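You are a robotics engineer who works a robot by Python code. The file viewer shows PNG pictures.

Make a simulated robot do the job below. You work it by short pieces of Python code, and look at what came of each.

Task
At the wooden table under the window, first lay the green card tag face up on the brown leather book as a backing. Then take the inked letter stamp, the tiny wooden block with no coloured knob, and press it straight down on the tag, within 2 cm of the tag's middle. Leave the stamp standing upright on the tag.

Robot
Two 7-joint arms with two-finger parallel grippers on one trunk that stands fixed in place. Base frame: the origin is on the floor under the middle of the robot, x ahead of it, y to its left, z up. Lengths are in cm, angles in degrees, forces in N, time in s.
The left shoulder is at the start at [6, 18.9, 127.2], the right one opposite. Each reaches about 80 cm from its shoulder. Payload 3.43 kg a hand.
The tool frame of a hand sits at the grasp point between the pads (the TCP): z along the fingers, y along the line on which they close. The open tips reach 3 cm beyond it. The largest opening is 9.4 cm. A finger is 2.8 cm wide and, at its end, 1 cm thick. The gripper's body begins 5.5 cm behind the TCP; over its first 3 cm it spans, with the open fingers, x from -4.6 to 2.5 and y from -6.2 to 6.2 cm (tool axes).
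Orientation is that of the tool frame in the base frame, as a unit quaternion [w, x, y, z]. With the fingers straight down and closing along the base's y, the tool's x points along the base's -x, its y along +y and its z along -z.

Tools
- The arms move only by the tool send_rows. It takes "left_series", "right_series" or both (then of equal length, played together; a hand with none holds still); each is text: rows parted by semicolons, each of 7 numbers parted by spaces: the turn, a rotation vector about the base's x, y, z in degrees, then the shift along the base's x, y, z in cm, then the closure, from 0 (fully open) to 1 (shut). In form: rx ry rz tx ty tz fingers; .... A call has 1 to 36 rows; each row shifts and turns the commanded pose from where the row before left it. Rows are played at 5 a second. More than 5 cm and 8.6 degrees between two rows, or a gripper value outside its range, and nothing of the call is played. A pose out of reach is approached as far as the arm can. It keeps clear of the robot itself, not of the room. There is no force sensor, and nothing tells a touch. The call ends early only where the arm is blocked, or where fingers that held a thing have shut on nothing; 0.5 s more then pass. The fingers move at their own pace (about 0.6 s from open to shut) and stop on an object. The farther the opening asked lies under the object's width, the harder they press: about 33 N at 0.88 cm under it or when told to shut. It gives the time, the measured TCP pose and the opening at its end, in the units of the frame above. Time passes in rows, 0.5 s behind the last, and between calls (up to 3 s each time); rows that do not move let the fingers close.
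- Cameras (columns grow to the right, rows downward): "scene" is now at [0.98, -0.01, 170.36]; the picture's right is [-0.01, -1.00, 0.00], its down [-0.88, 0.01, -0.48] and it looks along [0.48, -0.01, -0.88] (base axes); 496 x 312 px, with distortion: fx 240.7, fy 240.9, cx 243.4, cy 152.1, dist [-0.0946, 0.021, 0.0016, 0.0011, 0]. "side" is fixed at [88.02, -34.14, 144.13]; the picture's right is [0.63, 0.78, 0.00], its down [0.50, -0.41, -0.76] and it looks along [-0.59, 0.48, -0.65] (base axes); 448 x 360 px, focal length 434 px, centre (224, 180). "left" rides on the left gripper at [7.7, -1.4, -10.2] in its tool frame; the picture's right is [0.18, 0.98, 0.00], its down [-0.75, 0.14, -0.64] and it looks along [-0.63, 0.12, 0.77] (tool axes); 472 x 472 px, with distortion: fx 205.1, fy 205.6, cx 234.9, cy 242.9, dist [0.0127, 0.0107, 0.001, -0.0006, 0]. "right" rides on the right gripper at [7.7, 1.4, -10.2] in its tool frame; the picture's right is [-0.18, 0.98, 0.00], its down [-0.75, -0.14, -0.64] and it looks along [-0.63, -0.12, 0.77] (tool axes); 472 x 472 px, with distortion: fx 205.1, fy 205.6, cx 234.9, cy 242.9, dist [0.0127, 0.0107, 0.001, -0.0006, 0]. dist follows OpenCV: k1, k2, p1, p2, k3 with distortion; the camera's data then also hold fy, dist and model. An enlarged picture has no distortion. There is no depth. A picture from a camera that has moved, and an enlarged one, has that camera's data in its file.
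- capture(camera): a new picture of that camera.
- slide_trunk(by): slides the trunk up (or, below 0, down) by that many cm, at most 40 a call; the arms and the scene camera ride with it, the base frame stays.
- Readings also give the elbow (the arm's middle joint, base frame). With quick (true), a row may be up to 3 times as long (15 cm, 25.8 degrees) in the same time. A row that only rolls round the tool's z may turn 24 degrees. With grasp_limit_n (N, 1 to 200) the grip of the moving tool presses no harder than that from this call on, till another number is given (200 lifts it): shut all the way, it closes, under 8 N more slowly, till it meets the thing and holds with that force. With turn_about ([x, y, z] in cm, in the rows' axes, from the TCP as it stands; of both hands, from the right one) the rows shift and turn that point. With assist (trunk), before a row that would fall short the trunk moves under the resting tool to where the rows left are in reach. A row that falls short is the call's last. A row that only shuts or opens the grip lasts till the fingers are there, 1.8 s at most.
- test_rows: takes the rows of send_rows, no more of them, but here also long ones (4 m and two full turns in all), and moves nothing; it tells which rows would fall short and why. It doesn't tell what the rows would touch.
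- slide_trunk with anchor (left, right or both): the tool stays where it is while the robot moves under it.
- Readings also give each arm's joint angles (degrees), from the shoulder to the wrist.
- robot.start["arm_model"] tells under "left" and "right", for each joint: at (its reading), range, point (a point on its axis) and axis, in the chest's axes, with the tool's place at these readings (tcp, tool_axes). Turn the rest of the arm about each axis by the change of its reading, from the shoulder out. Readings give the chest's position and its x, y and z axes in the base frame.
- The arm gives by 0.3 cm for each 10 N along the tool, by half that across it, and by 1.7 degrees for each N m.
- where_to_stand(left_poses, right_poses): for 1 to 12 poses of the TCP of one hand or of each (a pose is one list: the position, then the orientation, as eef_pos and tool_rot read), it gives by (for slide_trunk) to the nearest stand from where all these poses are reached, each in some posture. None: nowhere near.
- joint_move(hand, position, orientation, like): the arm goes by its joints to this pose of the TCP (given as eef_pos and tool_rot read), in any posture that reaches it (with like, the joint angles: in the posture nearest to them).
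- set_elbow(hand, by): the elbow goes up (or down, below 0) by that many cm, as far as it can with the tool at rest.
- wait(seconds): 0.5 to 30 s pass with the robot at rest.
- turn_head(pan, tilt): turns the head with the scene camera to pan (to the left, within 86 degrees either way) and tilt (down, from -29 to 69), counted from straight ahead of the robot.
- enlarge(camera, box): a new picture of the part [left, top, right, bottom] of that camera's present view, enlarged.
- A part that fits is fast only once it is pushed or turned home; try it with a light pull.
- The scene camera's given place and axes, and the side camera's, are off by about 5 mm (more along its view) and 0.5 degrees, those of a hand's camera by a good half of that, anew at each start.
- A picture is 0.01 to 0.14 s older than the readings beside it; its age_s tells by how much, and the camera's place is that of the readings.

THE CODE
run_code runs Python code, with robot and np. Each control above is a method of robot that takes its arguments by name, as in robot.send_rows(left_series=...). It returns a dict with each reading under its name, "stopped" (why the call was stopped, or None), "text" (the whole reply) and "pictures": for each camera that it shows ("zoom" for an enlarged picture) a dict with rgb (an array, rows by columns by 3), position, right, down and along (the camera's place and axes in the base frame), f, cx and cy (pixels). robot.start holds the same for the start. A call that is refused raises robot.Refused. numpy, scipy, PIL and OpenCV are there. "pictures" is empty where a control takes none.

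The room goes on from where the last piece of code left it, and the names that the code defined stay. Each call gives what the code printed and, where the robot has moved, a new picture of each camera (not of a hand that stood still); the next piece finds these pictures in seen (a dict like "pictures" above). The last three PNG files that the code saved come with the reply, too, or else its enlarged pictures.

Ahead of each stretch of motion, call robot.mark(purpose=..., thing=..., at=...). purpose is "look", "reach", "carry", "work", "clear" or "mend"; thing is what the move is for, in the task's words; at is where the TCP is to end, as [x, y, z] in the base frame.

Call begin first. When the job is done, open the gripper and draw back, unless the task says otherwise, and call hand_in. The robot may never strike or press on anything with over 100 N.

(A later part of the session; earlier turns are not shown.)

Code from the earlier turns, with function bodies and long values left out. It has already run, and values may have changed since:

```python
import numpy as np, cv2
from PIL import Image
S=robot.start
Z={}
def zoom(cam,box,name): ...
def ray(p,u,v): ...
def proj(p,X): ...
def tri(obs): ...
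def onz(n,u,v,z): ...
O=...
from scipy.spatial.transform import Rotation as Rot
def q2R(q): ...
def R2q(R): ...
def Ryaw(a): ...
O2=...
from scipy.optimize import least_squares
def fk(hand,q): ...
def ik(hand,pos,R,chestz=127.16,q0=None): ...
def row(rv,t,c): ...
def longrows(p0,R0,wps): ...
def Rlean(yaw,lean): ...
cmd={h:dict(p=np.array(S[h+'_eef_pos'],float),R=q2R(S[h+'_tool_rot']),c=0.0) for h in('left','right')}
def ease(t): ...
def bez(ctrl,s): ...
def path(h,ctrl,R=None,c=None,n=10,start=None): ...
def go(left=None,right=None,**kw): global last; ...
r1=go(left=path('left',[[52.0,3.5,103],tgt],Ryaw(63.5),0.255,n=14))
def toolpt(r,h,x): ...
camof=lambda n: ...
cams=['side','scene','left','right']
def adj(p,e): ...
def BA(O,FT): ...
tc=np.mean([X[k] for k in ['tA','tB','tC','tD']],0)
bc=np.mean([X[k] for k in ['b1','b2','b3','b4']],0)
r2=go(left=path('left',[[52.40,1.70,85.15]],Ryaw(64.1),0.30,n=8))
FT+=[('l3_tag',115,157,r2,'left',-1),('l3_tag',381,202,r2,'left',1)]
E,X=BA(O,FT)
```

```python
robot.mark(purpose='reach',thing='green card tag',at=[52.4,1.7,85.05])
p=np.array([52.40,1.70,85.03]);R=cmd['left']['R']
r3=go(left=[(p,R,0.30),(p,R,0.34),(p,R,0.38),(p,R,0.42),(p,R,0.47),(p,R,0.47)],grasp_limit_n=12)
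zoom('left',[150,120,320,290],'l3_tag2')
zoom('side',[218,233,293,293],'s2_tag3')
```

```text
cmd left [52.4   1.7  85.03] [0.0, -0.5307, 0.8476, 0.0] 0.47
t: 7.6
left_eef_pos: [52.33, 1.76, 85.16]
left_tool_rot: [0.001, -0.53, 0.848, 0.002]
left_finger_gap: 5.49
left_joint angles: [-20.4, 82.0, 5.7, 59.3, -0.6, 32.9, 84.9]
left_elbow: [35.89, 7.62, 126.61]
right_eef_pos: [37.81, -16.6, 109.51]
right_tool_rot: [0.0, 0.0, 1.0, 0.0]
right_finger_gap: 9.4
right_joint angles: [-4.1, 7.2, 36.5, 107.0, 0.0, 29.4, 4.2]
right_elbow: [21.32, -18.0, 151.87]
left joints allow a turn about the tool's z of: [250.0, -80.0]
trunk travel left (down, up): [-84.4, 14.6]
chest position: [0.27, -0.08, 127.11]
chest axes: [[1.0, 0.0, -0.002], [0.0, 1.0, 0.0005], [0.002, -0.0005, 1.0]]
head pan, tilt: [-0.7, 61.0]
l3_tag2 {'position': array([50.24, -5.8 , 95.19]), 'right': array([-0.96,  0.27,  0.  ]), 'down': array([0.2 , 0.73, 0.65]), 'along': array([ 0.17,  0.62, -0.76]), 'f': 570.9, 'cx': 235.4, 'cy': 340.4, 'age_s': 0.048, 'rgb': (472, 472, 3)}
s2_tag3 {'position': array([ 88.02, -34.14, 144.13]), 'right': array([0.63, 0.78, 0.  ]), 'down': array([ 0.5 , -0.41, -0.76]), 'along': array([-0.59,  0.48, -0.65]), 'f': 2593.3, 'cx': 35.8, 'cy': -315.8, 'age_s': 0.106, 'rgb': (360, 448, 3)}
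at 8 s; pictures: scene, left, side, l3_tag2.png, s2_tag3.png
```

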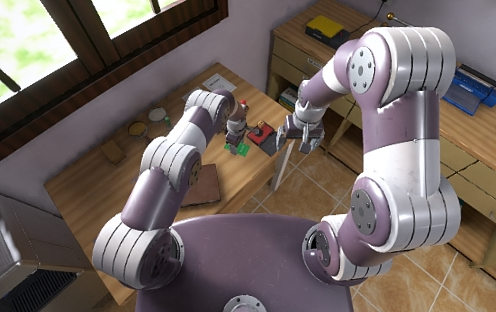

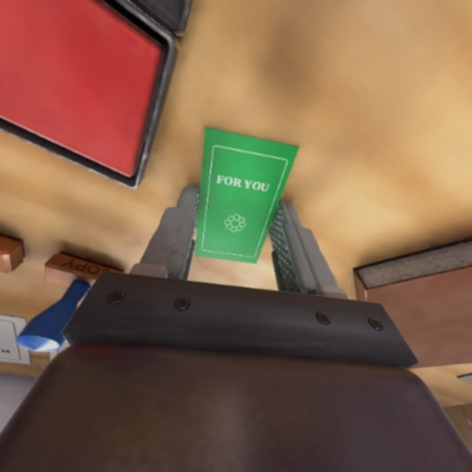

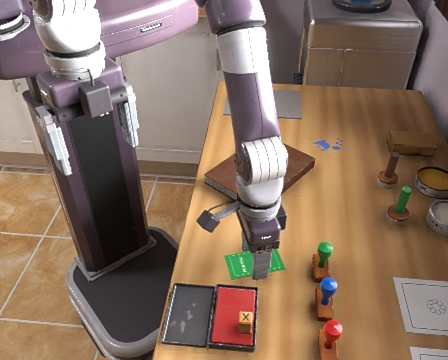

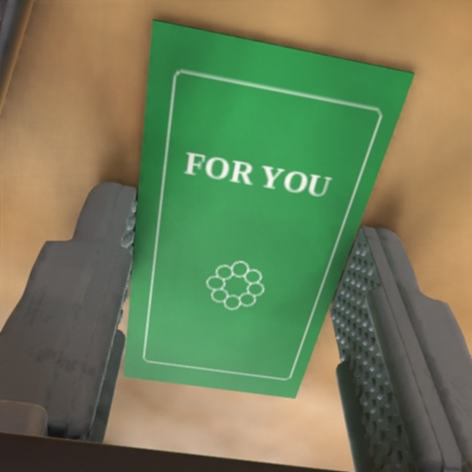

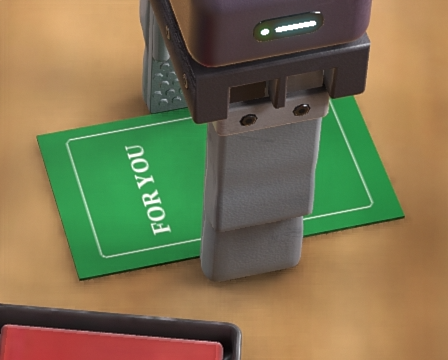

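```python
robot.mark(purpose='carry',thing='green card tag',at=[35.2,19.0,87.65])
r4=go(left=path('left',[[52.4,1.7,89.0],[50.8,3.3,90.3]],n=7))
zoom('left',[150,120,320,290],'l3_tag3')
zoom('side',[200,190,310,280],'s2_tag4')
```

```text
cmd left [50.8  3.3 90.3] [0.0, -0.5307, 0.8476, 0.0] 0.47
t: 9.3
left_eef_pos: [50.7, 3.4, 90.44]
left_tool_rot: [0.001, -0.53, 0.848, 0.002]
left_finger_gap: 5.49
left_joint angles: [-19.3, 68.2, 9.7, 72.9, -0.7, 29.1, 84.0]
left_elbow: [35.16, 8.65, 133.0]
right_eef_pos: [37.81, -16.59, 109.52]
right_tool_rot: [0.0, 0.0, 1.0, 0.0]
right_finger_gap: 9.4
right_joint angles: [-4.1, 7.3, 36.4, 107.0, 0.0, 29.4, 4.1]
right_elbow: [21.32, -18.0, 151.87]
left joints allow a turn about the tool's z of: [250.0, -90.0]
trunk travel left (down, up): [-84.4, 14.6]
chest position: [0.25, -0.07, 127.11]
chest axes: [[1.0, 0.0, -0.0019], [0.0, 1.0, 0.0004], [0.0019, -0.0004, 1.0]]
head pan, tilt: [-0.7, 61.0]
l3_tag3 {'position': array([ 48.66,  -4.34, 100.49]), 'right': array([-0.96,  0.27,  0.  ]), 'down': array([0.21, 0.74, 0.64]), 'along': array([ 0.17,  0.62, -0.76]), 'f': 570.9, 'cx': 235.4, 'cy': 340.4, 'age_s': 0.053, 'rgb': (472, 472, 3)}
s2_tag4 {'position': array([ 88.02, -34.14, 144.13]), 'right': array([0.63, 0.78, 0.  ]), 'down': array([ 0.5 , -0.41, -0.76]), 'along': array([-0.59,  0.48, -0.65]), 'f': 1736.6, 'cx': 100.0, 'cy': -40.0, 'age_s': 0.077, 'rgb': (360, 448, 3)}
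at 9 s; pictures: scene, left, side, l3_tag3.png, s2_tag4.png
```

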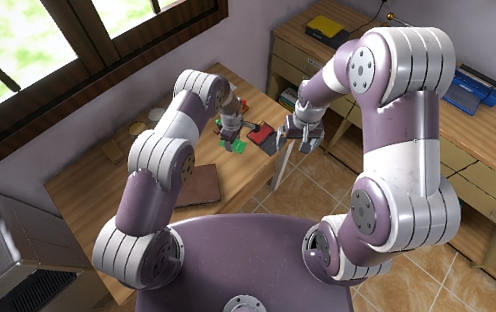

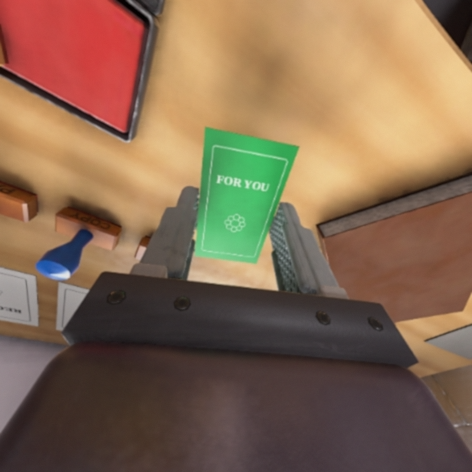

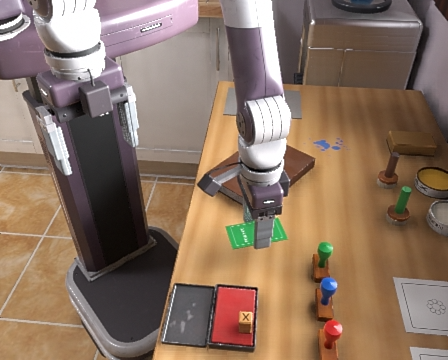

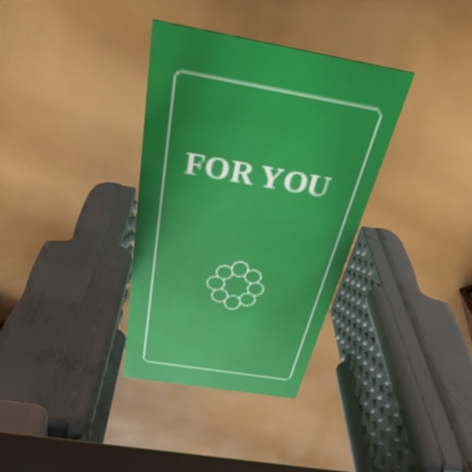

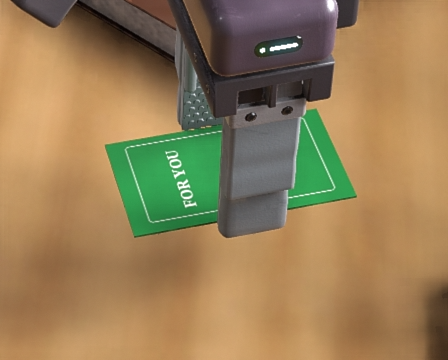

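```python
robot.mark(purpose='carry',thing='green card tag',at=[34.8,19.4,87.6])
w=path('left',[[46,8.1,92.5],[34.8,19.4,93.0],[34.8,19.4,92.0],[34.8,19.4,87.58]],n=16)
print(np.array([x[0] for x in w]))
r5=go(left=w)
zoom('left',[150,120,320,290],'l3_tag4')
zoom('side',[215,135,305,205],'s2_tag5')
```

```text
[[50.63  3.47 90.37]
 [50.14  3.97 90.58]
 [49.32  4.78 90.86]
 [48.21  5.9  91.17]
 [46.85  7.26 91.48]
 [45.3   8.83 91.76]
 [43.6  10.53 91.99]
 [41.83 12.31 92.14]
 [40.06 14.09 92.19]
 [38.36 15.81 92.09]
 [36.82 17.37 91.77]
 [35.55 18.64 91.03]
 [34.92 19.27 89.74]
 [34.81 19.39 88.56]
 [34.8  19.4  87.83]
 [34.8  19.4  87.58]]
cmd left [34.8  19.4  87.58] [0.0, -0.5307, 0.8476, 0.0] 0.47
t: 12.8
left_eef_pos: [34.86, 19.47, 87.66]
left_tool_rot: [0.001, -0.53, 0.848, 0.002]
left_finger_gap: 5.49
left_joint angles: [1.0, 49.7, 35.3, 101.5, 2.8, -6.7, 60.2]
left_elbow: [33.86, 19.49, 135.95]
right_eef_pos: [37.79, -16.54, 109.53]
right_tool_rot: [0.0, 0.0, 1.0, 0.0]
right_finger_gap: 9.4
right_joint angles: [-4.1, 6.5, 38.6, 105.5, 0.0, 29.4, 4.1]
right_elbow: [21.32, -18.0, 151.87]
left joints allow a turn about the tool's z of: [230.0, -110.0]
trunk travel left (down, up): [-84.4, 14.6]
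chest position: [0.26, 0.04, 127.43]
chest axes: [[1.0, 0.0, -0.0015], [0.0, 1.0, -0.0001], [0.0015, 0.0001, 1.0]]
head pan, tilt: [-0.7, 61.0]
l3_tag4 {'position': array([32.57, 11.78, 98.  ]), 'right': array([-0.96,  0.27,  0.  ]), 'down': array([0.2 , 0.74, 0.65]), 'along': array([ 0.17,  0.62, -0.76]), 'f': 570.9, 'cx': 235.4, 'cy': 340.4, 'age_s': 0.029, 'rgb': (472, 472, 3)}
s2_tag5 {'position': array([ 88.02, -34.14, 144.13]), 'right': array([0.63, 0.78, 0.  ]), 'down': array([ 0.5 , -0.41, -0.76]), 'along': array([-0.59,  0.48, -0.65]), 'f': 2161.1, 'cx': 44.8, 'cy': 229.8, 'age_s': 0.12, 'rgb': (360, 448, 3)}
at 13 s; pictures: scene, left, side, l3_tag4.png, s2_tag5.png
```

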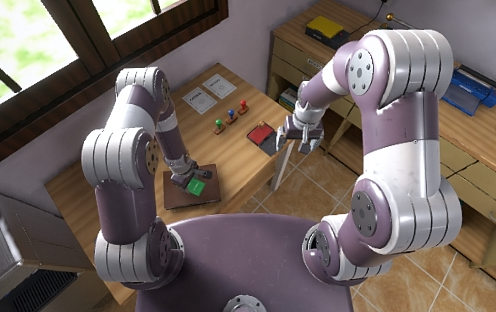

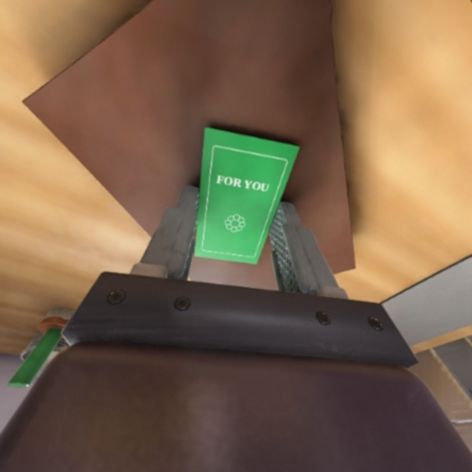

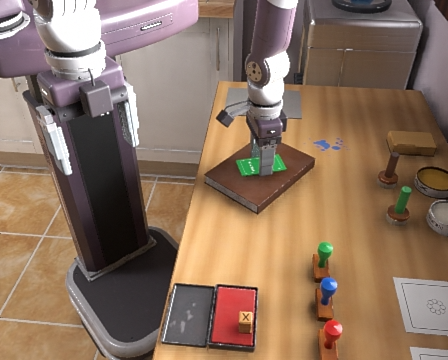

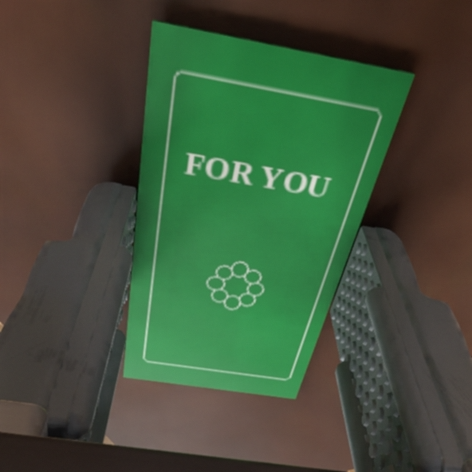

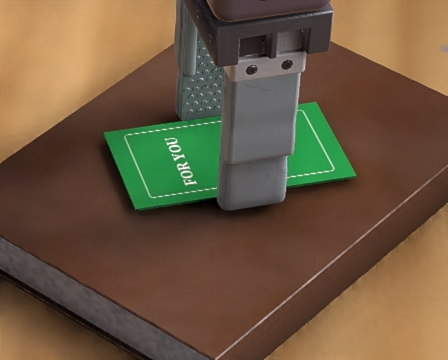

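```python
Z['l3_full']=seen['left']
def tri2(obs): return tri([(adj(Z[n],E[camof(n)]),a,b) for n,a,b in obs])
for o in [[('l3_tag4',414,73),('s2_tag5',104,132)],[('l3_tag4',296,398),('s2_tag5',317,102)],[('l3_tag4',123,377),('s2_tag5',356,175)],[('l3_tag4',153,21),('s2_tag5',135,209)]]:
    print(tri2(o))
print(tri2([('l3_full',22,101),('side_book',217,297)]),tri2([('l3_full',355,269),('side_book',235,47.5)]))
print(onz(adj(Z['side_book'],E['side']),217,327,82.2),onz(adj(Z['side_book'],E['side']),217,297,84.5))
zoom('scene',[160,160,230,205],'scene_b2')
zoom('left',[0,60,80,140],'l3_b1');zoom('left',[310,220,390,300],'l3_b3')
```

```text
(array([29.99, 16.17, 85.07]), [0.02, 0.02])
(array([34.35, 25.25, 84.99]), [0.01, 0.01])
(array([39.32, 22.73, 85.1 ]), [0.03, 0.03])
(array([34.95, 13.76, 85.04]), [0.02, 0.02])
(array([43.7 , 10.35, 84.7 ]), [0.02, 0.02]) (array([25.63, 28.63, 84.71]), [0.08, 0.08])
[43.72 10.47 82.2 ] [43.55 10.48 84.5 ]
scene_b2 {'position': array([  0.98,  -0.06, 170.64]), 'right': array([-0.01, -1.  ,  0.  ]), 'down': array([-0.88,  0.01, -0.48]), 'along': array([ 0.48, -0.01, -0.88]), 'f': 1638.8, 'cx': 581.9, 'cy': -53.7, 'age_s': 0.045, 'rgb': (312, 496, 3)}
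l3_b1 {'position': array([32.57, 11.78, 98.  ]), 'right': array([-0.96,  0.27,  0.  ]), 'down': array([0.2 , 0.74, 0.65]), 'along': array([ 0.17,  0.62, -0.76]), 'f': 1241.3, 'cx': 1371.7, 'cy': 1070.5, 'age_s': 0.029, 'rgb': (472, 472, 3)}
l3_b3 {'position': array([32.57, 11.78, 98.  ]), 'right': array([-0.96,  0.27,  0.  ]), 'down': array([0.2 , 0.74, 0.65]), 'along': array([ 0.17,  0.62, -0.76]), 'f': 1216.4, 'cx': -441.8, 'cy': 135.3, 'age_s': 0.029, 'rgb': (472, 472, 3)}
at 13 s; pictures: scene_b2.png, l3_b1.png, l3_b3.png
```

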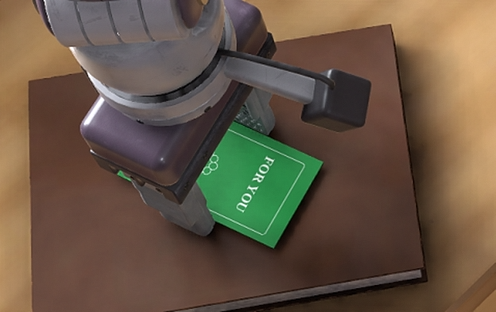

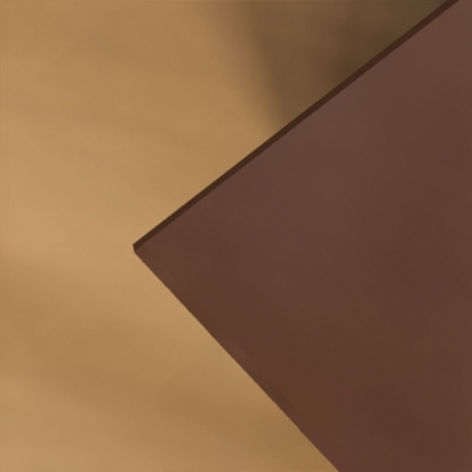

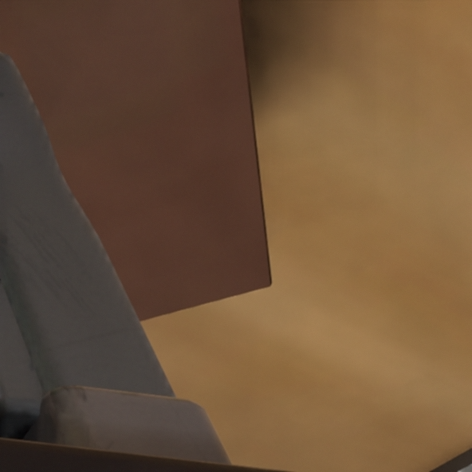

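```python
R=cmd['left']['R']
robot.mark(purpose='carry',thing='green card tag',at=[34.8,19.4,87.35])
p=np.array([34.8,19.4,87.35])
r6=go(left=[(p,R,0.47)])
robot.mark(purpose='clear',thing='green card tag',at=[39,38,104])
w=[(p,R,0.36),(p,R,0.28)]
w+=path('left',[[34.8,19.4,96],[35.5,22,103],[39,38,104]],c=0.0,n=12,start=dict(p=p,R=R,c=0.28))
r7=go(left=w)
zoom('side',[215,135,305,205],'s2_tag6')
zoom('scene',[160,160,230,205],'scene_b3')
```

```text
cmd left [34.8  19.4  87.35] [0.0, -0.5307, 0.8476, 0.0] 0.47
t: 13.3
left_eef_pos: [34.82, 19.49, 87.7]
left_tool_rot: [0.001, -0.53, 0.848, 0.002]
left_finger_gap: 5.49
left_joint angles: [0.8, 50.1, 35.4, 101.2, 2.8, -6.8, 60.4]
left_elbow: [34.12, 19.33, 135.72]
right_eef_pos: [37.8, -16.54, 109.52]
right_tool_rot: [0.0, 0.0, 1.0, 0.0]
right_finger_gap: 9.4
right_joint angles: [-4.1, 6.5, 38.6, 105.5, 0.0, 29.4, 4.1]
right_elbow: [21.58, -17.83, 152.15]
left joints allow a turn about the tool's z of: [230.0, -270.0]
trunk travel left (down, up): [-84.7, 14.3]
chest position: [0.26, 0.04, 127.43]
chest axes: [[1.0, 0.0, -0.0016], [0.0, 1.0, 0.0], [0.0016, 0.0, 1.0]]
head pan, tilt: [-0.7, 61.0]
cmd left [ 39.  38. 104.] [0.0, -0.5307, 0.8476, 0.0] 0.0
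t: 17.7
left_eef_pos: [38.97, 38.15, 104.14]
left_tool_rot: [0.0, -0.531, 0.847, -0.001]
left_finger_gap: 9.17
left_joint angles: [30.3, 35.7, 14.4, 105.4, 0.2, 24.5, 33.7]
left_elbow: [26.58, 30.43, 147.93]
right_eef_pos: [37.91, -16.5, 109.47]
right_tool_rot: [0.0, 0.0, 1.0, -0.001]
right_finger_gap: 9.4
right_joint angles: [-4.1, 6.5, 38.6, 105.4, -0.1, 29.4, 4.1]
right_elbow: [21.58, -17.83, 152.15]
left joints allow a turn about the tool's z of: [200.0, -130.0]
trunk travel left (down, up): [-84.7, 14.3]
chest position: [0.19, 0.07, 127.45]
chest axes: [[1.0, 0.0, -0.0015], [0.0, 1.0, -0.0007], [0.0015, 0.0007, 1.0]]
head pan, tilt: [-0.7, 61.0]
s2_tag6 {'position': array([ 88.02, -34.14, 144.13]), 'right': array([0.63, 0.78, 0.  ]), 'down': array([ 0.5 , -0.41, -0.76]), 'along': array([-0.59,  0.48, -0.65]), 'f': 2161.1, 'cx': 44.8, 'cy': 229.8, 'age_s': 0.099, 'rgb': (360, 448, 3)}
scene_b3 {'position': array([  0.97,   0.04, 170.64]), 'right': array([-0.01, -1.  ,  0.  ]), 'down': array([-0.88,  0.01, -0.48]), 'along': array([ 0.48, -0.01, -0.88]), 'f': 1638.8, 'cx': 581.9, 'cy': -53.7, 'age_s': 0.024, 'rgb': (312, 496, 3)}
at 18 s; pictures: scene, left, side, s2_tag6.png, scene_b3.png
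```

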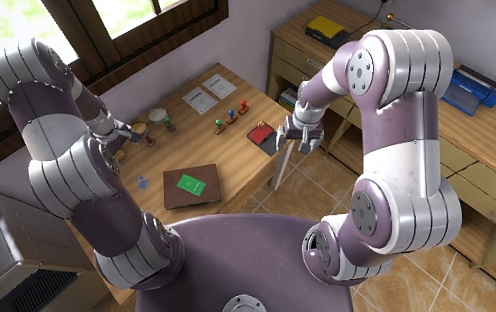

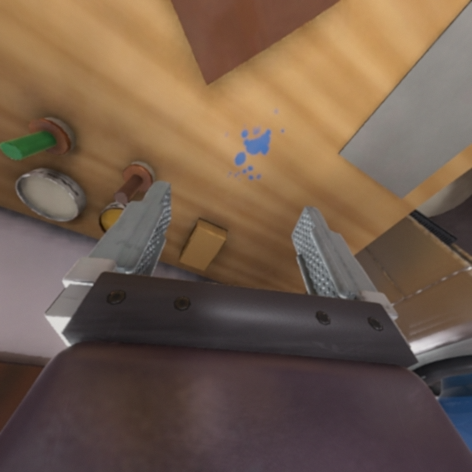

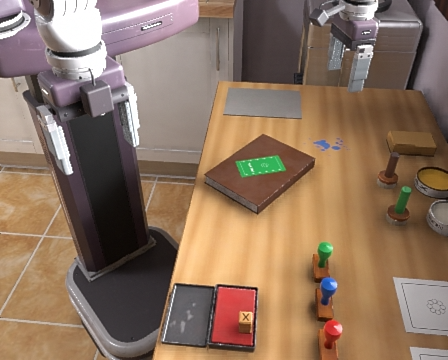

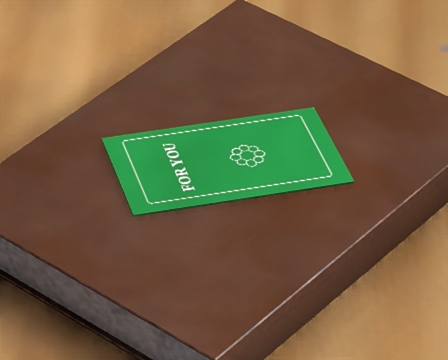

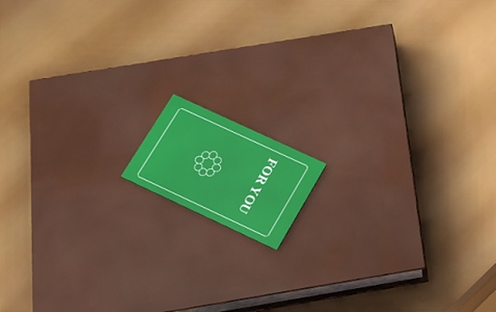

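```python
T=[]
for o in [[('scene_b3',277,249),('s2_tag6',102,138)],[('scene_b3',121,176),('s2_tag6',314,107)],[('scene_b3',174,94),('s2_tag6',354,181)],[('scene_b3',326,163),('s2_tag6',134,215)]]:
    x,e=tri2(o);T.append(x);print(x,e)
tagc=np.mean(T,0);print('tag',tagc)
ps=adj(Z['side_st'],E['side'])
c=[onz(ps,*uv,86.8) for uv in [(194,129),(259,132),(257,192),(191,189)]]
print(np.array(c),np.mean(c,0))
for i in range(4):
    d=c[(i+1)%4]-c[i];print(np.linalg.norm(d),np.degrees(np.arctan2(d[1],d[0])))
for k in ['red1','red2','red3']: print(tri2(O2[k]))
def drawbox(name,cen,yaw,hw,z0,z1,out):
    p=adj(Z[name],E[camof(name)]);im=p['rgb'].copy()
    a=np.radians(yaw);uu=np.array([np.cos(a),np.sin(a)]);vv=np.array([-uu[1],uu[0]])
    cs=[np.array(cen[:2])+hw*(i*uu+j*vv) for i,j in[(1,1),(1,-1),(-1,-1),(-1,1)]]
    pp=lambda c,z:tuple(np.round(proj(p,[*c,z])).astype(int).tolist())
    for i in range(4):
        for z in(z0,z1):cv2.line(im,pp(cs[i],z),pp(cs[(i+1)%4],z),(0,255,255),1)
        cv2.line(im,pp(cs[i],z0),pp(cs[i],z1),(0,255,255),1)
    Image.fromarray(im).save(out)
for i,n in enumerate(['side_st','l2_st','right_st']): drawbox(n,X['X'],47,1.0,83.6,86.8,f'ov{i}.png')
```

```text
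[30.06 16.   84.85] [0.02, 0.02]
[34.4  25.   84.82] [0.02, 0.02]
[39.34 22.58 84.81] [0.02, 0.02]
[35.01 13.63 84.81] [0.0, 0.0]
tag [34.7  19.3  84.82]
[[ 60.59  -8.87  86.8 ]
 [ 61.69  -7.65  86.8 ]
 [ 62.92  -8.82  86.8 ]
 [ 61.83 -10.03  86.8 ]] [61.76 -8.84 86.8 ]
1.6391875826682631 47.82708297166658
1.6948565988413409 -43.50296315935982
1.6315793954684996 -132.0650712342901
1.6977675398668068 136.75623069523445
(array([57.54, -2.91, 83.4 ]), [0.06, 0.07, 0.13])
(array([53.21, -7.24, 83.46]), [0.02, 0.02, 0.01])
(array([ 60.12, -14.09,  83.67]), [0.04, 0.07, 0.11])
at 18 s; pictures: ov0.png, ov1.png, ov2.png
```

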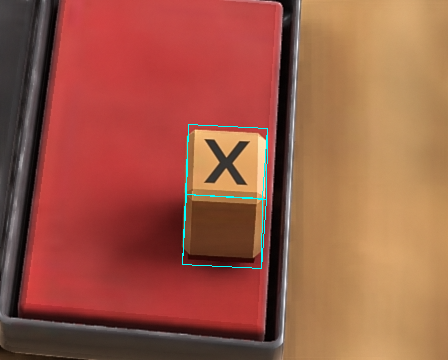

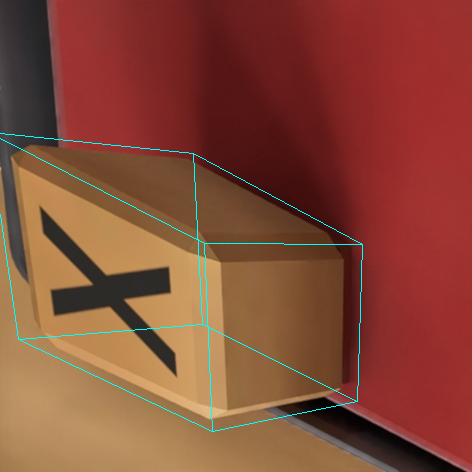

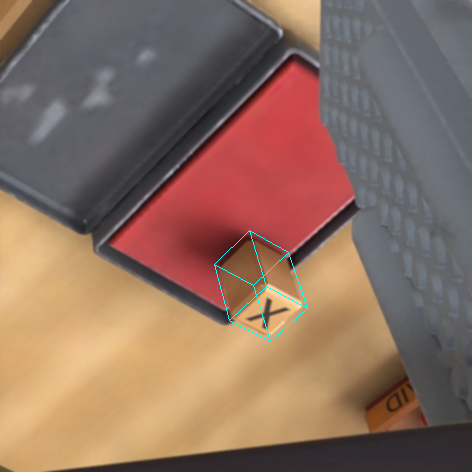

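```python
sc=np.array([61.78,-8.83]);yaw=47.3;uu=np.array([np.cos(np.radians(yaw)),np.sin(np.radians(yaw))])
g=np.r_[sc-0.54*uu,87.7];Rg=Rlean(yaw,15)
w=path('right',[[53,-11.5,106],g+[0,0,14],g+[0,0,9],g],Rg,0.42,n=20)
# finish the turn and the narrowing before the last descent
R0=cmd['right']['R'];rv=(Rg*R0.inv()).as_rotvec()
w=[(p,Rot.from_rotvec(rv*ease(min(1,(i+1)/15)))*R0,0.42*ease(min(1,(i+1)/14))) for i,(p,_,_) in enumerate(w)]
print(np.array([x[0] for x in w]))
t=robot.test_rows(right_series=longrows(cmd['right']['p'],R0,w))['text'];print(t)
if t.startswith('every row'):
    robot.mark(purpose='reach',thing='inked letter stamp',at=g.tolist())
    r8=go(right=w)
    zoom('right',[170,140,300,270],'r2_st')
    zoom('side',[208,285,283,345],'s2_st')
```

```text
[[ 38.   -16.48 109.45]
 [ 38.64 -16.27 109.3 ]
 [ 39.67 -15.93 109.05]
 [ 41.08 -15.47 108.7 ]
 [ 42.83 -14.9  108.23]
 [ 44.87 -14.24 107.64]
 [ 47.14 -13.52 106.91]
 [ 49.58 -12.75 106.02]
 [ 52.09 -11.98 104.94]
 [ 54.58 -11.22 103.62]
 [ 56.89 -10.53 102.  ]
 [ 58.83  -9.96 100.01]
 [ 60.19  -9.57  97.71]
 [ 60.94  -9.36  95.35]
 [ 61.26  -9.27  93.15]
 [ 61.38  -9.24  91.26]
 [ 61.41  -9.23  89.73]
 [ 61.41  -9.23  88.61]
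 [ 61.41  -9.23  87.93]
 [ 61.41  -9.23  87.7 ]]
every row is in reach
cmd right [61.41 -9.23 87.7 ] [0.1196, -0.3977, 0.9082, 0.0524] 0.42
t: 22.7
left_eef_pos: [38.97, 38.17, 104.14]
left_tool_rot: [0.0, -0.532, 0.847, -0.001]
left_finger_gap: 9.17
left_joint angles: [30.4, 35.5, 14.4, 105.6, 0.2, 24.4, 33.5]
left_elbow: [26.46, 30.5, 148.03]
right_eef_pos: [61.41, -9.32, 87.95]
right_tool_rot: [0.12, -0.397, 0.908, 0.052]
right_finger_gap: 5.49
right_joint angles: [-6.2, 77.9, 20.4, 38.2, 18.0, 33.3, -55.2]
right_elbow: [36.57, -15.51, 125.19]
right joints allow a turn about the tool's z of: [230.0, -120.0]
trunk travel left (down, up): [-84.7, 14.3]
chest position: [0.26, 0.06, 127.38]
chest axes: [[1.0, 0.0, -0.0023], [0.0, 1.0, -0.0008], [0.0023, 0.0008, 1.0]]
head pan, tilt: [-0.7, 61.0]
r2_st {'position': array([ 53.55, -15.79,  95.79]), 'right': array([-0.6 ,  0.8 ,  0.05]), 'down': array([0.49, 0.32, 0.82]), 'along': array([ 0.64,  0.51, -0.58]), 'f': 745.9, 'cx': 235.3, 'cy': 373.0, 'age_s': 0.04, 'rgb': (472, 472, 3)}
s2_st {'position': array([ 88.02, -34.14, 144.13]), 'right': array([0.63, 0.78, 0.  ]), 'down': array([ 0.5 , -0.41, -0.76]), 'along': array([-0.59,  0.48, -0.65]), 'f': 2593.3, 'cx': 95.6, 'cy': -626.4, 'age_s': 0.08, 'rgb': (360, 448, 3)}
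at 23 s; pictures: scene, right, side, r2_st.png, s2_st.png
```

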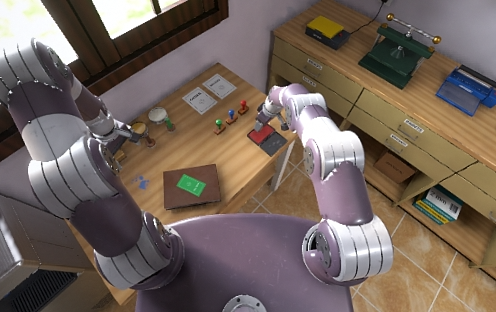

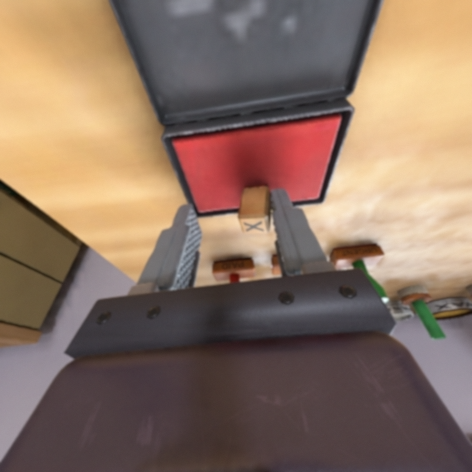

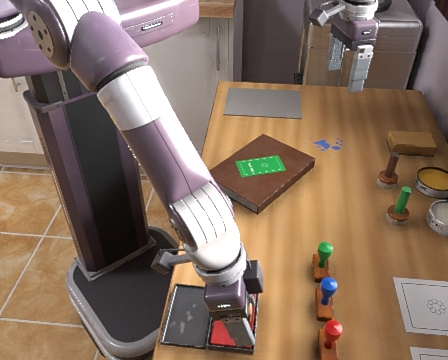

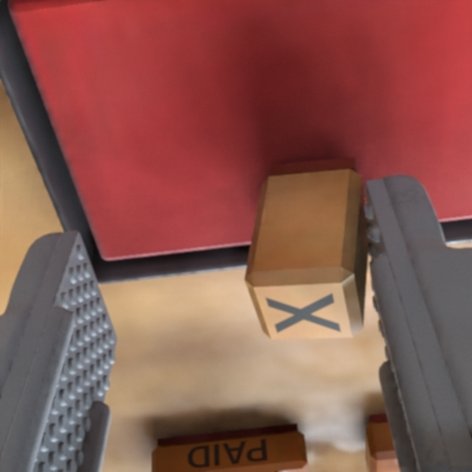

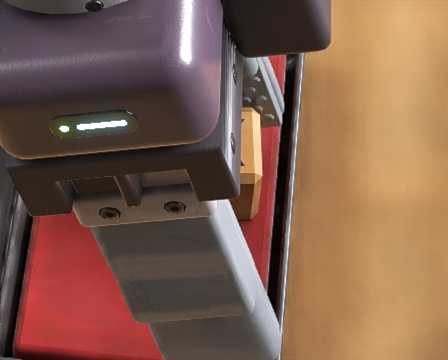

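```python
pr=adj(Z['r2_st'],E['right'])
print('X now',onz(pr,303,314,86.8),'expected px',proj(pr,X['X']))
for s in(-1,1):print('tip',proj(pr,toolpt(r8,'right',[1.26,s*(5.49/2+.14),3])),proj(adj(Z['s2_st'],E['side']),toolpt(r8,'right',[-1.26,s*(5.49/2+.14),3])))
Z['r2_full']=seen['right'];pf=adj(Z['r2_full'],E['right'])
for k in ['red1','red2','red3']: print(k,proj(pf,tri2(O2[k])[0]))
zoom('scene',[240,112,300,150],'scene_st2')
for i,n in enumerate(['r2_st','s2_st','scene_st2']): drawbox(n,X['X'],47,1.0,83.6,86.8,f'ov{i}.png')
```

```text
X now [60.58 -8.09 86.8 ] expected px [231.75 334.4 ]
tip [ 73.09 242.23] [277.74 332.76]
tip [363.25 193.35] [280.13 128.43]
red1 [323.04 196.99]
red2 [346.99 114.25]
red3 [177.59 145.59]
scene_st2 {'position': array([  1.1 ,   0.07, 170.64]), 'right': array([-0.01, -1.  ,  0.  ]), 'down': array([-0.88,  0.01, -0.48]), 'along': array([ 0.48, -0.01, -0.88]), 'f': 1955.6, 'cx': 30.0, 'cy': 328.6, 'age_s': 0.038, 'rgb': (312, 496, 3)}
at 23 s; pictures: ov0.png, ov1.png, ov2.png
```

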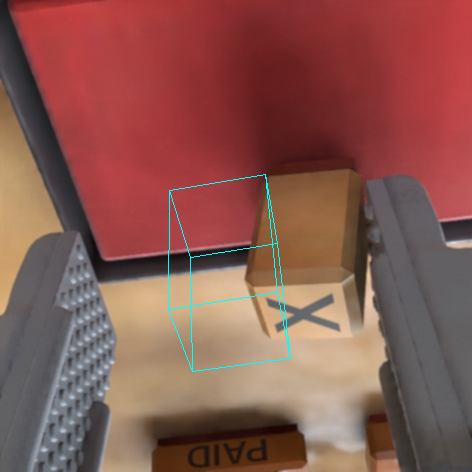

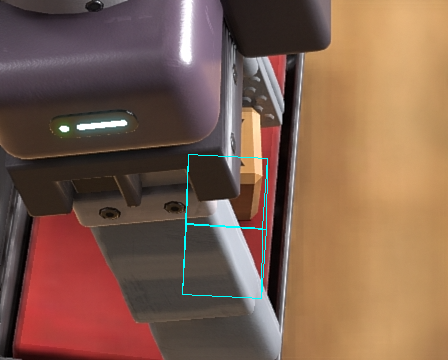

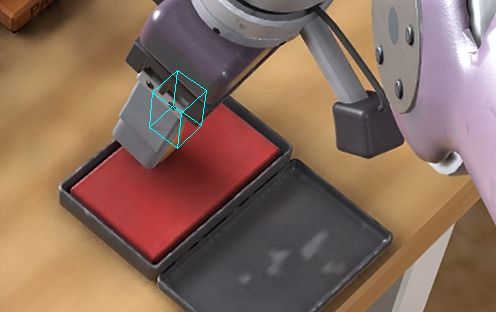

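```python
c=[onz(pr,*uv,86.8) for uv in [(252,286),(342,283),(352,336),(272,339)]]
print(np.array(c),np.mean(c,0))
for i in range(4):
    d=c[(i+1)%4]-c[i];print(np.linalg.norm(d),np.degrees(np.arctan2(d[1],d[0])))
for i,n in enumerate(['r2_st','s2_st']): drawbox(n,[60.6,-8.08],43,1.0,83.6,86.8,f'ov{i}.png')
zoom('right',[215,170,294,249],'r2_st2')
```

```text
[[60.51 -9.35 86.8 ]
 [59.55 -8.08 86.8 ]
 [60.55 -6.86 86.8 ]
 [61.48 -8.1  86.8 ]] [60.52 -8.1  86.8 ]
1.5884025909591313 126.91274934886965
1.5699620149035167 50.66509975805576
1.5472453854850146 -52.878260418228294
1.585701461146464 -127.9383868115051
r2_st2 {'position': array([ 53.55, -15.79,  95.79]), 'right': array([-0.6 ,  0.8 ,  0.05]), 'down': array([0.49, 0.32, 0.82]), 'along': array([ 0.64,  0.51, -0.58]), 'f': 1226.2, 'cx': 118.7, 'cy': 434.9, 'age_s': 0.04, 'rgb': (472, 472, 3)}
at 23 s; pictures: ov0.png, ov1.png, r2_st2.png
```

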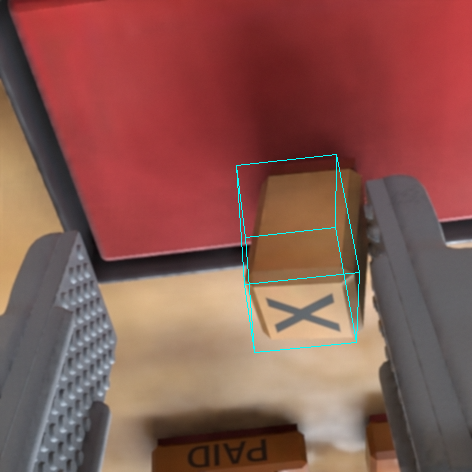

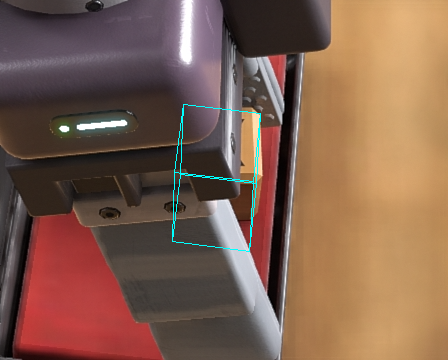

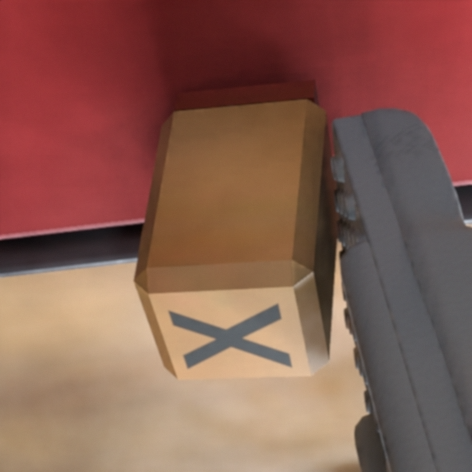

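```python
FT+=[('r2_st',78,233,r8,'right',-1),('r2_st',366,182,r8,'right',1)]
O['red3']=O2['red3']+[('r2_full',173,139)];O['red2']=O2['red2']+[('r2_full',341,116)]
O.pop('red3');O.pop('red2')
E,X=BA(O,FT)
def fitstamp(obs,x0):
    def f(x):
        R=Rot.from_euler('ZYX',x[3:6],degrees=True);res=[]
        for n,m,uv in obs: res+=list(proj(adj(Z[n],E[camof(n)]),x[:3]+R.apply(m))-uv)
        return np.array(res)
    r=least_squares(f,x0);return r.x,np.sqrt(np.mean(r.fun**2))
# model origin: middle of the top face; x away from the camera
def stobs(n,top,front): 
    M=[[-.8,-.8,0],[-.8,.8,0],[.8,.8,0],[.8,-.8,0],[-1,-.8,-.2],[-1,.8,-.2],[-1,-.8,-2.8],[-1,.8,-2.8]]
    return [(n,m,uv) for m,uv in zip(M,top+front) if uv is not None]
ob=stobs('r2_st2',[(148,293),(295,287),(312,375),(177,379)],[(147,267),(293,260),(173,112),(309,99)])
ob+=[('s2_st',[.8,.8,0],(254,110)),('s2_st',[.8,-.8,0],(255,174))]
x,e=fitstamp(ob,[60.6,-8.1,86.8,45,0,0]);print(x,e)
Rs=Rot.from_euler('ZYX',x[3:6],degrees=True);base=x[:3]+Rs.apply([0,0,-3.2]);print('base',base)
Rt=q2R(r8['right_tool_rot']);print('tool frame top, base',Rt.inv().apply(x[:3]-r8['right_eef_pos']),Rt.inv().apply(base-r8['right_eef_pos']))
```

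```text
chi2 81.95055367981412 83 tip [1.3  0.14]
{'side': array([-0.06, -0.09, -0.11, -0.05, -0.06,  0.1 ]), 'scene': array([ 0.04, -0.05, -0.16,  0.11,  0.15,  0.02]), 'left': array([-0.19, -0.07,  0.04, -0.13,  0.25,  0.01]), 'right': array([ 0.22, -0.2 , -0.32,  0.29, -0.13, -0.27])}
tA [47.89 -1.7  82.31] [0.05 0.06 0.14]
tB [52.23  7.27 82.3 ] [0.04 0.06 0.14]
tC [57.17  4.87 82.31] [0.04 0.06 0.14]
tD [52.78 -4.07 82.31] [0.05 0.06 0.14]
flower [52.92  2.51 82.32] [0.04 0.06 0.14]
X [61.8  -8.87 86.82] [0.05 0.06 0.15]
b1 [43.67 10.32 84.67] [0.07 0.07 0.16]
b2 [40.31 31.   84.67] [0.08 0.08 0.16]
b3 [25.56 28.59 84.66] [0.12 0.12 0.16]
b4 [29.03  7.91 84.67] [0.11 0.1  0.16]
[60.69 -8.03 86.81 50.39 -1.24 10.63] 1.4553253593118656
base [60.28 -7.6  83.67]
tool frame top, base [-0.15  1.41  1.22] [0.64 2.   4.26]
at 23 s; pictures: none, as the robot has not moved
```

```python
g2=np.r_[np.array([60.28,-7.6])-0.54*uu,87.7]+[0,0.05,0]
robot.mark(purpose='mend',thing='inked letter stamp',at=g2.tolist())
r9=go(right=path('right',[g2],n=7))
zoom('right',[170,140,300,270],'r2_st3')
zoom('side',[208,285,283,345],'s2_st3')
```

```text
cmd right [59.91 -7.95 87.7 ] [0.1196, -0.3977, 0.9082, 0.0524] 0.42
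t: 24.5
left_eef_pos: [38.98, 38.18, 104.13]
left_tool_rot: [0.0, -0.532, 0.847, -0.001]
left_finger_gap: 9.17
left_joint angles: [30.4, 35.5, 14.4, 105.6, 0.2, 24.4, 33.5]
left_elbow: [26.46, 30.5, 148.03]
right_eef_pos: [59.86, -8.12, 87.84]
right_tool_rot: [0.119, -0.397, 0.908, 0.051]
right_finger_gap: 5.49
right_joint angles: [-7.8, 73.7, 24.2, 42.1, 19.4, 29.6, -55.4]
right_elbow: [36.23, -14.84, 126.54]
right joints allow a turn about the tool's z of: [230.0, -120.0]
trunk travel left (down, up): [-84.7, 14.3]
chest position: [0.26, 0.07, 127.38]
chest axes: [[1.0, 0.0, -0.0023], [0.0, 1.0, -0.0009], [0.0023, 0.0009, 1.0]]
head pan, tilt: [-0.7, 61.0]
r2_st3 {'position': array([ 52.1 , -14.62,  95.78]), 'right': array([-0.6 ,  0.8 ,  0.05]), 'down': array([0.49, 0.32, 0.81]), 'along': array([ 0.64,  0.51, -0.58]), 'f': 745.9, 'cx': 235.3, 'cy': 373.0, 'age_s': 0.044, 'rgb': (472, 472, 3)}
s2_st3 {'position': array([ 88.02, -34.14, 144.13]), 'right': array([0.63, 0.78, 0.  ]), 'down': array([ 0.5 , -0.41, -0.76]), 'along': array([-0.59,  0.48, -0.65]), 'f': 2593.3, 'cx': 95.6, 'cy': -626.4, 'age_s': 0.117, 'rgb': (360, 448, 3)}
at 25 s; pictures: scene, right, side, r2_st3.png, s2_st3.png
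```

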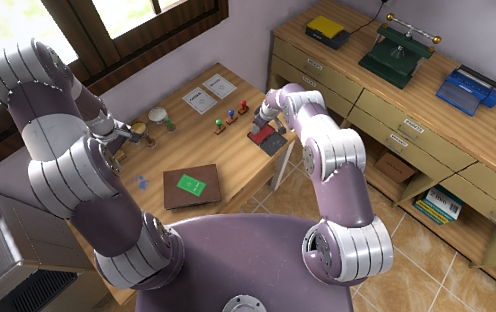

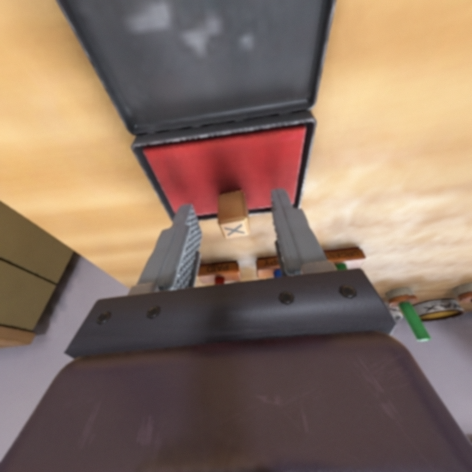

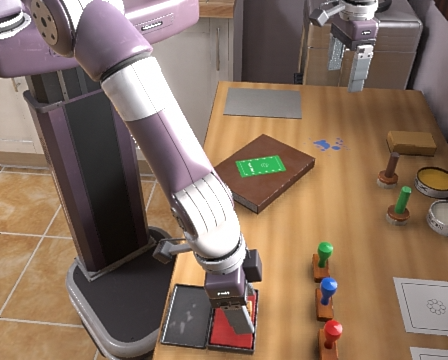

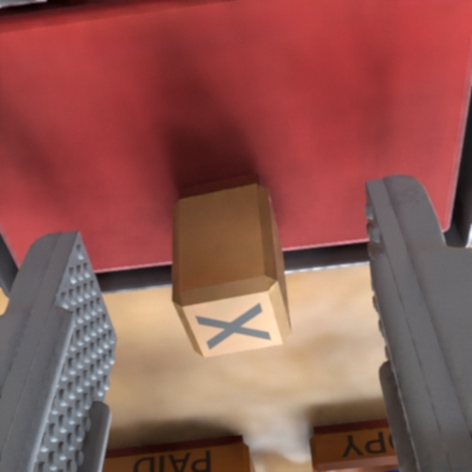

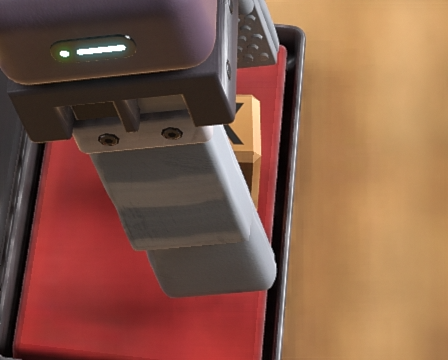

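```python
ob=stobs('r2_st3',[(183,307),(267,291),(282,344),(204,357)],[(178,292),(264,276),(180,198),(256,184)])
ob+=[('s2_st3',[.8,.8,0],(253,95)),('s2_st3',[.8,-.8,0],(254,151))]
x,e=fitstamp(ob,[60.6,-8.1,86.8,45,0,0]);print(x,e)
Rs=Rot.from_euler('ZYX',x[3:6],degrees=True);base=x[:3]+Rs.apply([0,0,-3.2]);print('base',base)
Rt=q2R(r9['right_tool_rot']);tt=Rt.inv().apply(x[:3]-r9['right_eef_pos']);print('tool frame top, base',tt,Rt.inv().apply(base-r9['right_eef_pos']))
if abs(tt[1])<0.35 and abs(x[5])<4 and abs(x[4])<5:
    robot.mark(purpose='reach',thing='inked letter stamp',at=g2.tolist())
    r10=go(right=[(g2,Rg,c) for c in (0.56,0.68,0.76,0.84,1.0)])
    zoom('right',[170,140,300,270],'r2_st4')
    zoom('side',[208,285,283,345],'s2_st4')
```

```text
[60.28 -7.74 86.81 50.34 -1.39 -0.03] 1.2674911941076088
base [60.33 -7.68 83.61]
tool frame top, base [-0.28 -0.05  1.14] [ 0.47 -0.04  4.25]
cmd right [59.91 -7.95 87.7 ] [0.1196, -0.3977, 0.9082, 0.0524] 1.0
t: 26.8
left_eef_pos: [38.97, 38.18, 104.13]
left_tool_rot: [0.0, -0.532, 0.847, -0.001]
left_finger_gap: 9.17
left_joint angles: [30.4, 35.5, 14.4, 105.6, 0.2, 24.4, 33.5]
left_elbow: [26.46, 30.5, 148.03]
right_eef_pos: [59.83, -8.18, 87.69]
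right_tool_rot: [0.12, -0.398, 0.908, 0.051]
right_finger_gap: 1.89
right_joint angles: [-7.7, 73.4, 24.6, 42.3, 19.7, 29.2, -55.9]
right_elbow: [36.2, -14.86, 126.46]
right joints allow a turn about the tool's z of: [230.0, -120.0]
trunk travel left (down, up): [-84.7, 14.3]
chest position: [0.26, 0.07, 127.38]
chest axes: [[1.0, 0.0, -0.0022], [0.0, 1.0, -0.0009], [0.0022, 0.0009, 1.0]]
head pan, tilt: [-0.7, 61.0]
r2_st4 {'position': array([ 51.98, -14.58,  95.77]), 'right': array([-0.6 ,  0.8 ,  0.05]), 'down': array([0.48, 0.32, 0.82]), 'along': array([ 0.64,  0.51, -0.58]), 'f': 745.9, 'cx': 235.3, 'cy': 373.0, 'age_s': 0.051, 'rgb': (472, 472, 3)}
s2_st4 {'position': array([ 88.02, -34.14, 144.13]), 'right': array([0.63, 0.78, 0.  ]), 'down': array([ 0.5 , -0.41, -0.76]), 'along': array([-0.59,  0.48, -0.65]), 'f': 2593.3, 'cx': 95.6, 'cy': -626.4, 'age_s': 0.09, 'rgb': (360, 448, 3)}
at 27 s; pictures: scene, right, side, r2_st4.png, s2_st4.png
```

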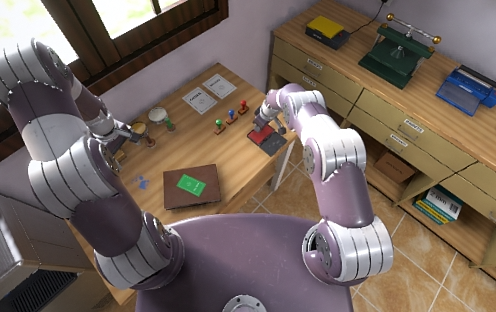

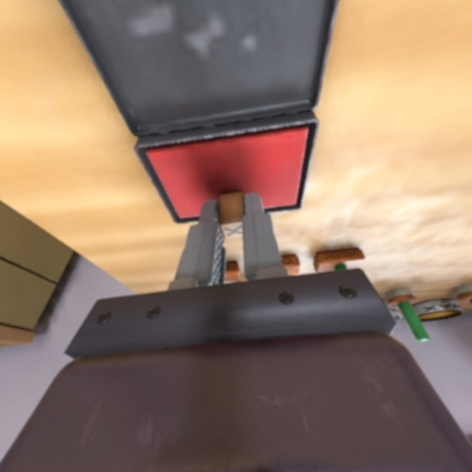

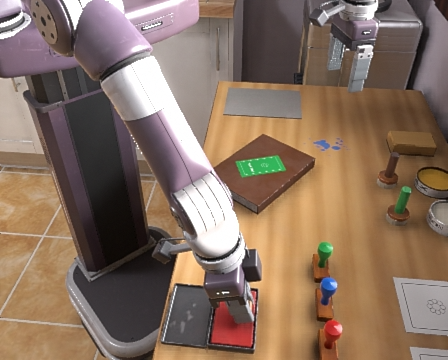

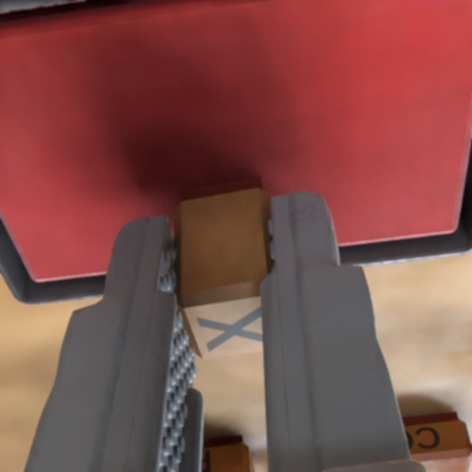

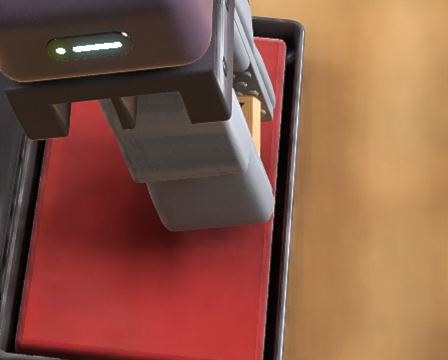

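```python
h=np.array([34.28,18.9,91.5])
w=path('right',[g2+[0,0,7],g2+[-1,1,10],h+[3,-3,6],h+[0,0,4],h],n=22)
print(np.array([x[0] for x in w]))
t=robot.test_rows(right_series=longrows(cmd['right']['p'],cmd['right']['R'],w))['text'];print(t)
if t.startswith('every row'):
    robot.mark(purpose='carry',thing='inked letter stamp',at=h.tolist())
    r11=go(right=w)
    zoom('right',[160,110,320,270],'r2_st5')
    zoom('side',[215,125,305,195],'s2_st5')
```

```text
[[59.91 -7.95 87.92]
 [59.9  -7.94 88.58]
 [59.84 -7.87 89.66]
 [59.57 -7.59 91.09]
 [58.84 -6.83 92.61]
 [57.6  -5.52 93.85]
 [56.01 -3.85 94.75]
 [54.18 -1.94 95.4 ]
 [52.21  0.14 95.85]
 [50.13  2.33 96.15]
 [48.    4.56 96.31]
 [45.86  6.8  96.35]
 [43.77  9.   96.28]
 [41.77 11.1  96.11]
 [39.9  13.06 95.83]
 [38.2  14.83 95.43]
 [36.73 16.36 94.9 ]
 [35.54 17.6  94.2 ]
 [34.72 18.45 93.31]
 [34.36 18.82 92.37]
 [34.28 18.9  91.72]
 [34.28 18.9  91.5 ]]
every row is in reach
cmd right [34.28 18.9  91.5 ] [0.1196, -0.3977, 0.9082, 0.0524] 1.0
t: 31.7
left_eef_pos: [38.98, 38.2, 104.12]
left_tool_rot: [0.0, -0.532, 0.847, -0.001]
left_finger_gap: 9.17
left_joint angles: [30.2, 35.6, 14.4, 105.5, 0.1, 24.5, 33.9]
left_elbow: [26.54, 30.93, 147.64]
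right_eef_pos: [34.34, 18.9, 91.58]
right_tool_rot: [0.12, -0.397, 0.908, 0.051]
right_finger_gap: 1.89
right_joint angles: [-53.9, 50.2, 35.9, 71.9, -14.9, 7.1, 21.2]
right_elbow: [22.77, 4.12, 135.14]
right joints allow a turn about the tool's z of: [160.0, -240.0]
trunk travel left (down, up): [-84.7, 14.3]
chest position: [0.17, 0.14, 127.42]
chest axes: [[1.0, 0.0, -0.0015], [0.0, 1.0, -0.0018], [0.0015, 0.0018, 1.0]]
head pan, tilt: [-0.7, 61.0]
r2_st5 {'position': array([26.62, 12.29, 99.39]), 'right': array([-0.6 ,  0.8 ,  0.05]), 'down': array([0.48, 0.32, 0.82]), 'along': array([ 0.64,  0.51, -0.58]), 'f': 606.7, 'cx': 220.7, 'cy': 391.1, 'age_s': 0.047, 'rgb': (472, 472, 3)}
s2_st5 {'position': array([ 88.02, -34.14, 144.13]), 'right': array([0.63, 0.78, 0.  ]), 'down': array([ 0.5 , -0.41, -0.76]), 'along': array([-0.59,  0.48, -0.65]), 'f': 2161.1, 'cx': 44.8, 'cy': 279.6, 'age_s': 0.086, 'rgb': (360, 448, 3)}
at 32 s; pictures: scene, right, side, r2_st5.png, s2_st5.png
```

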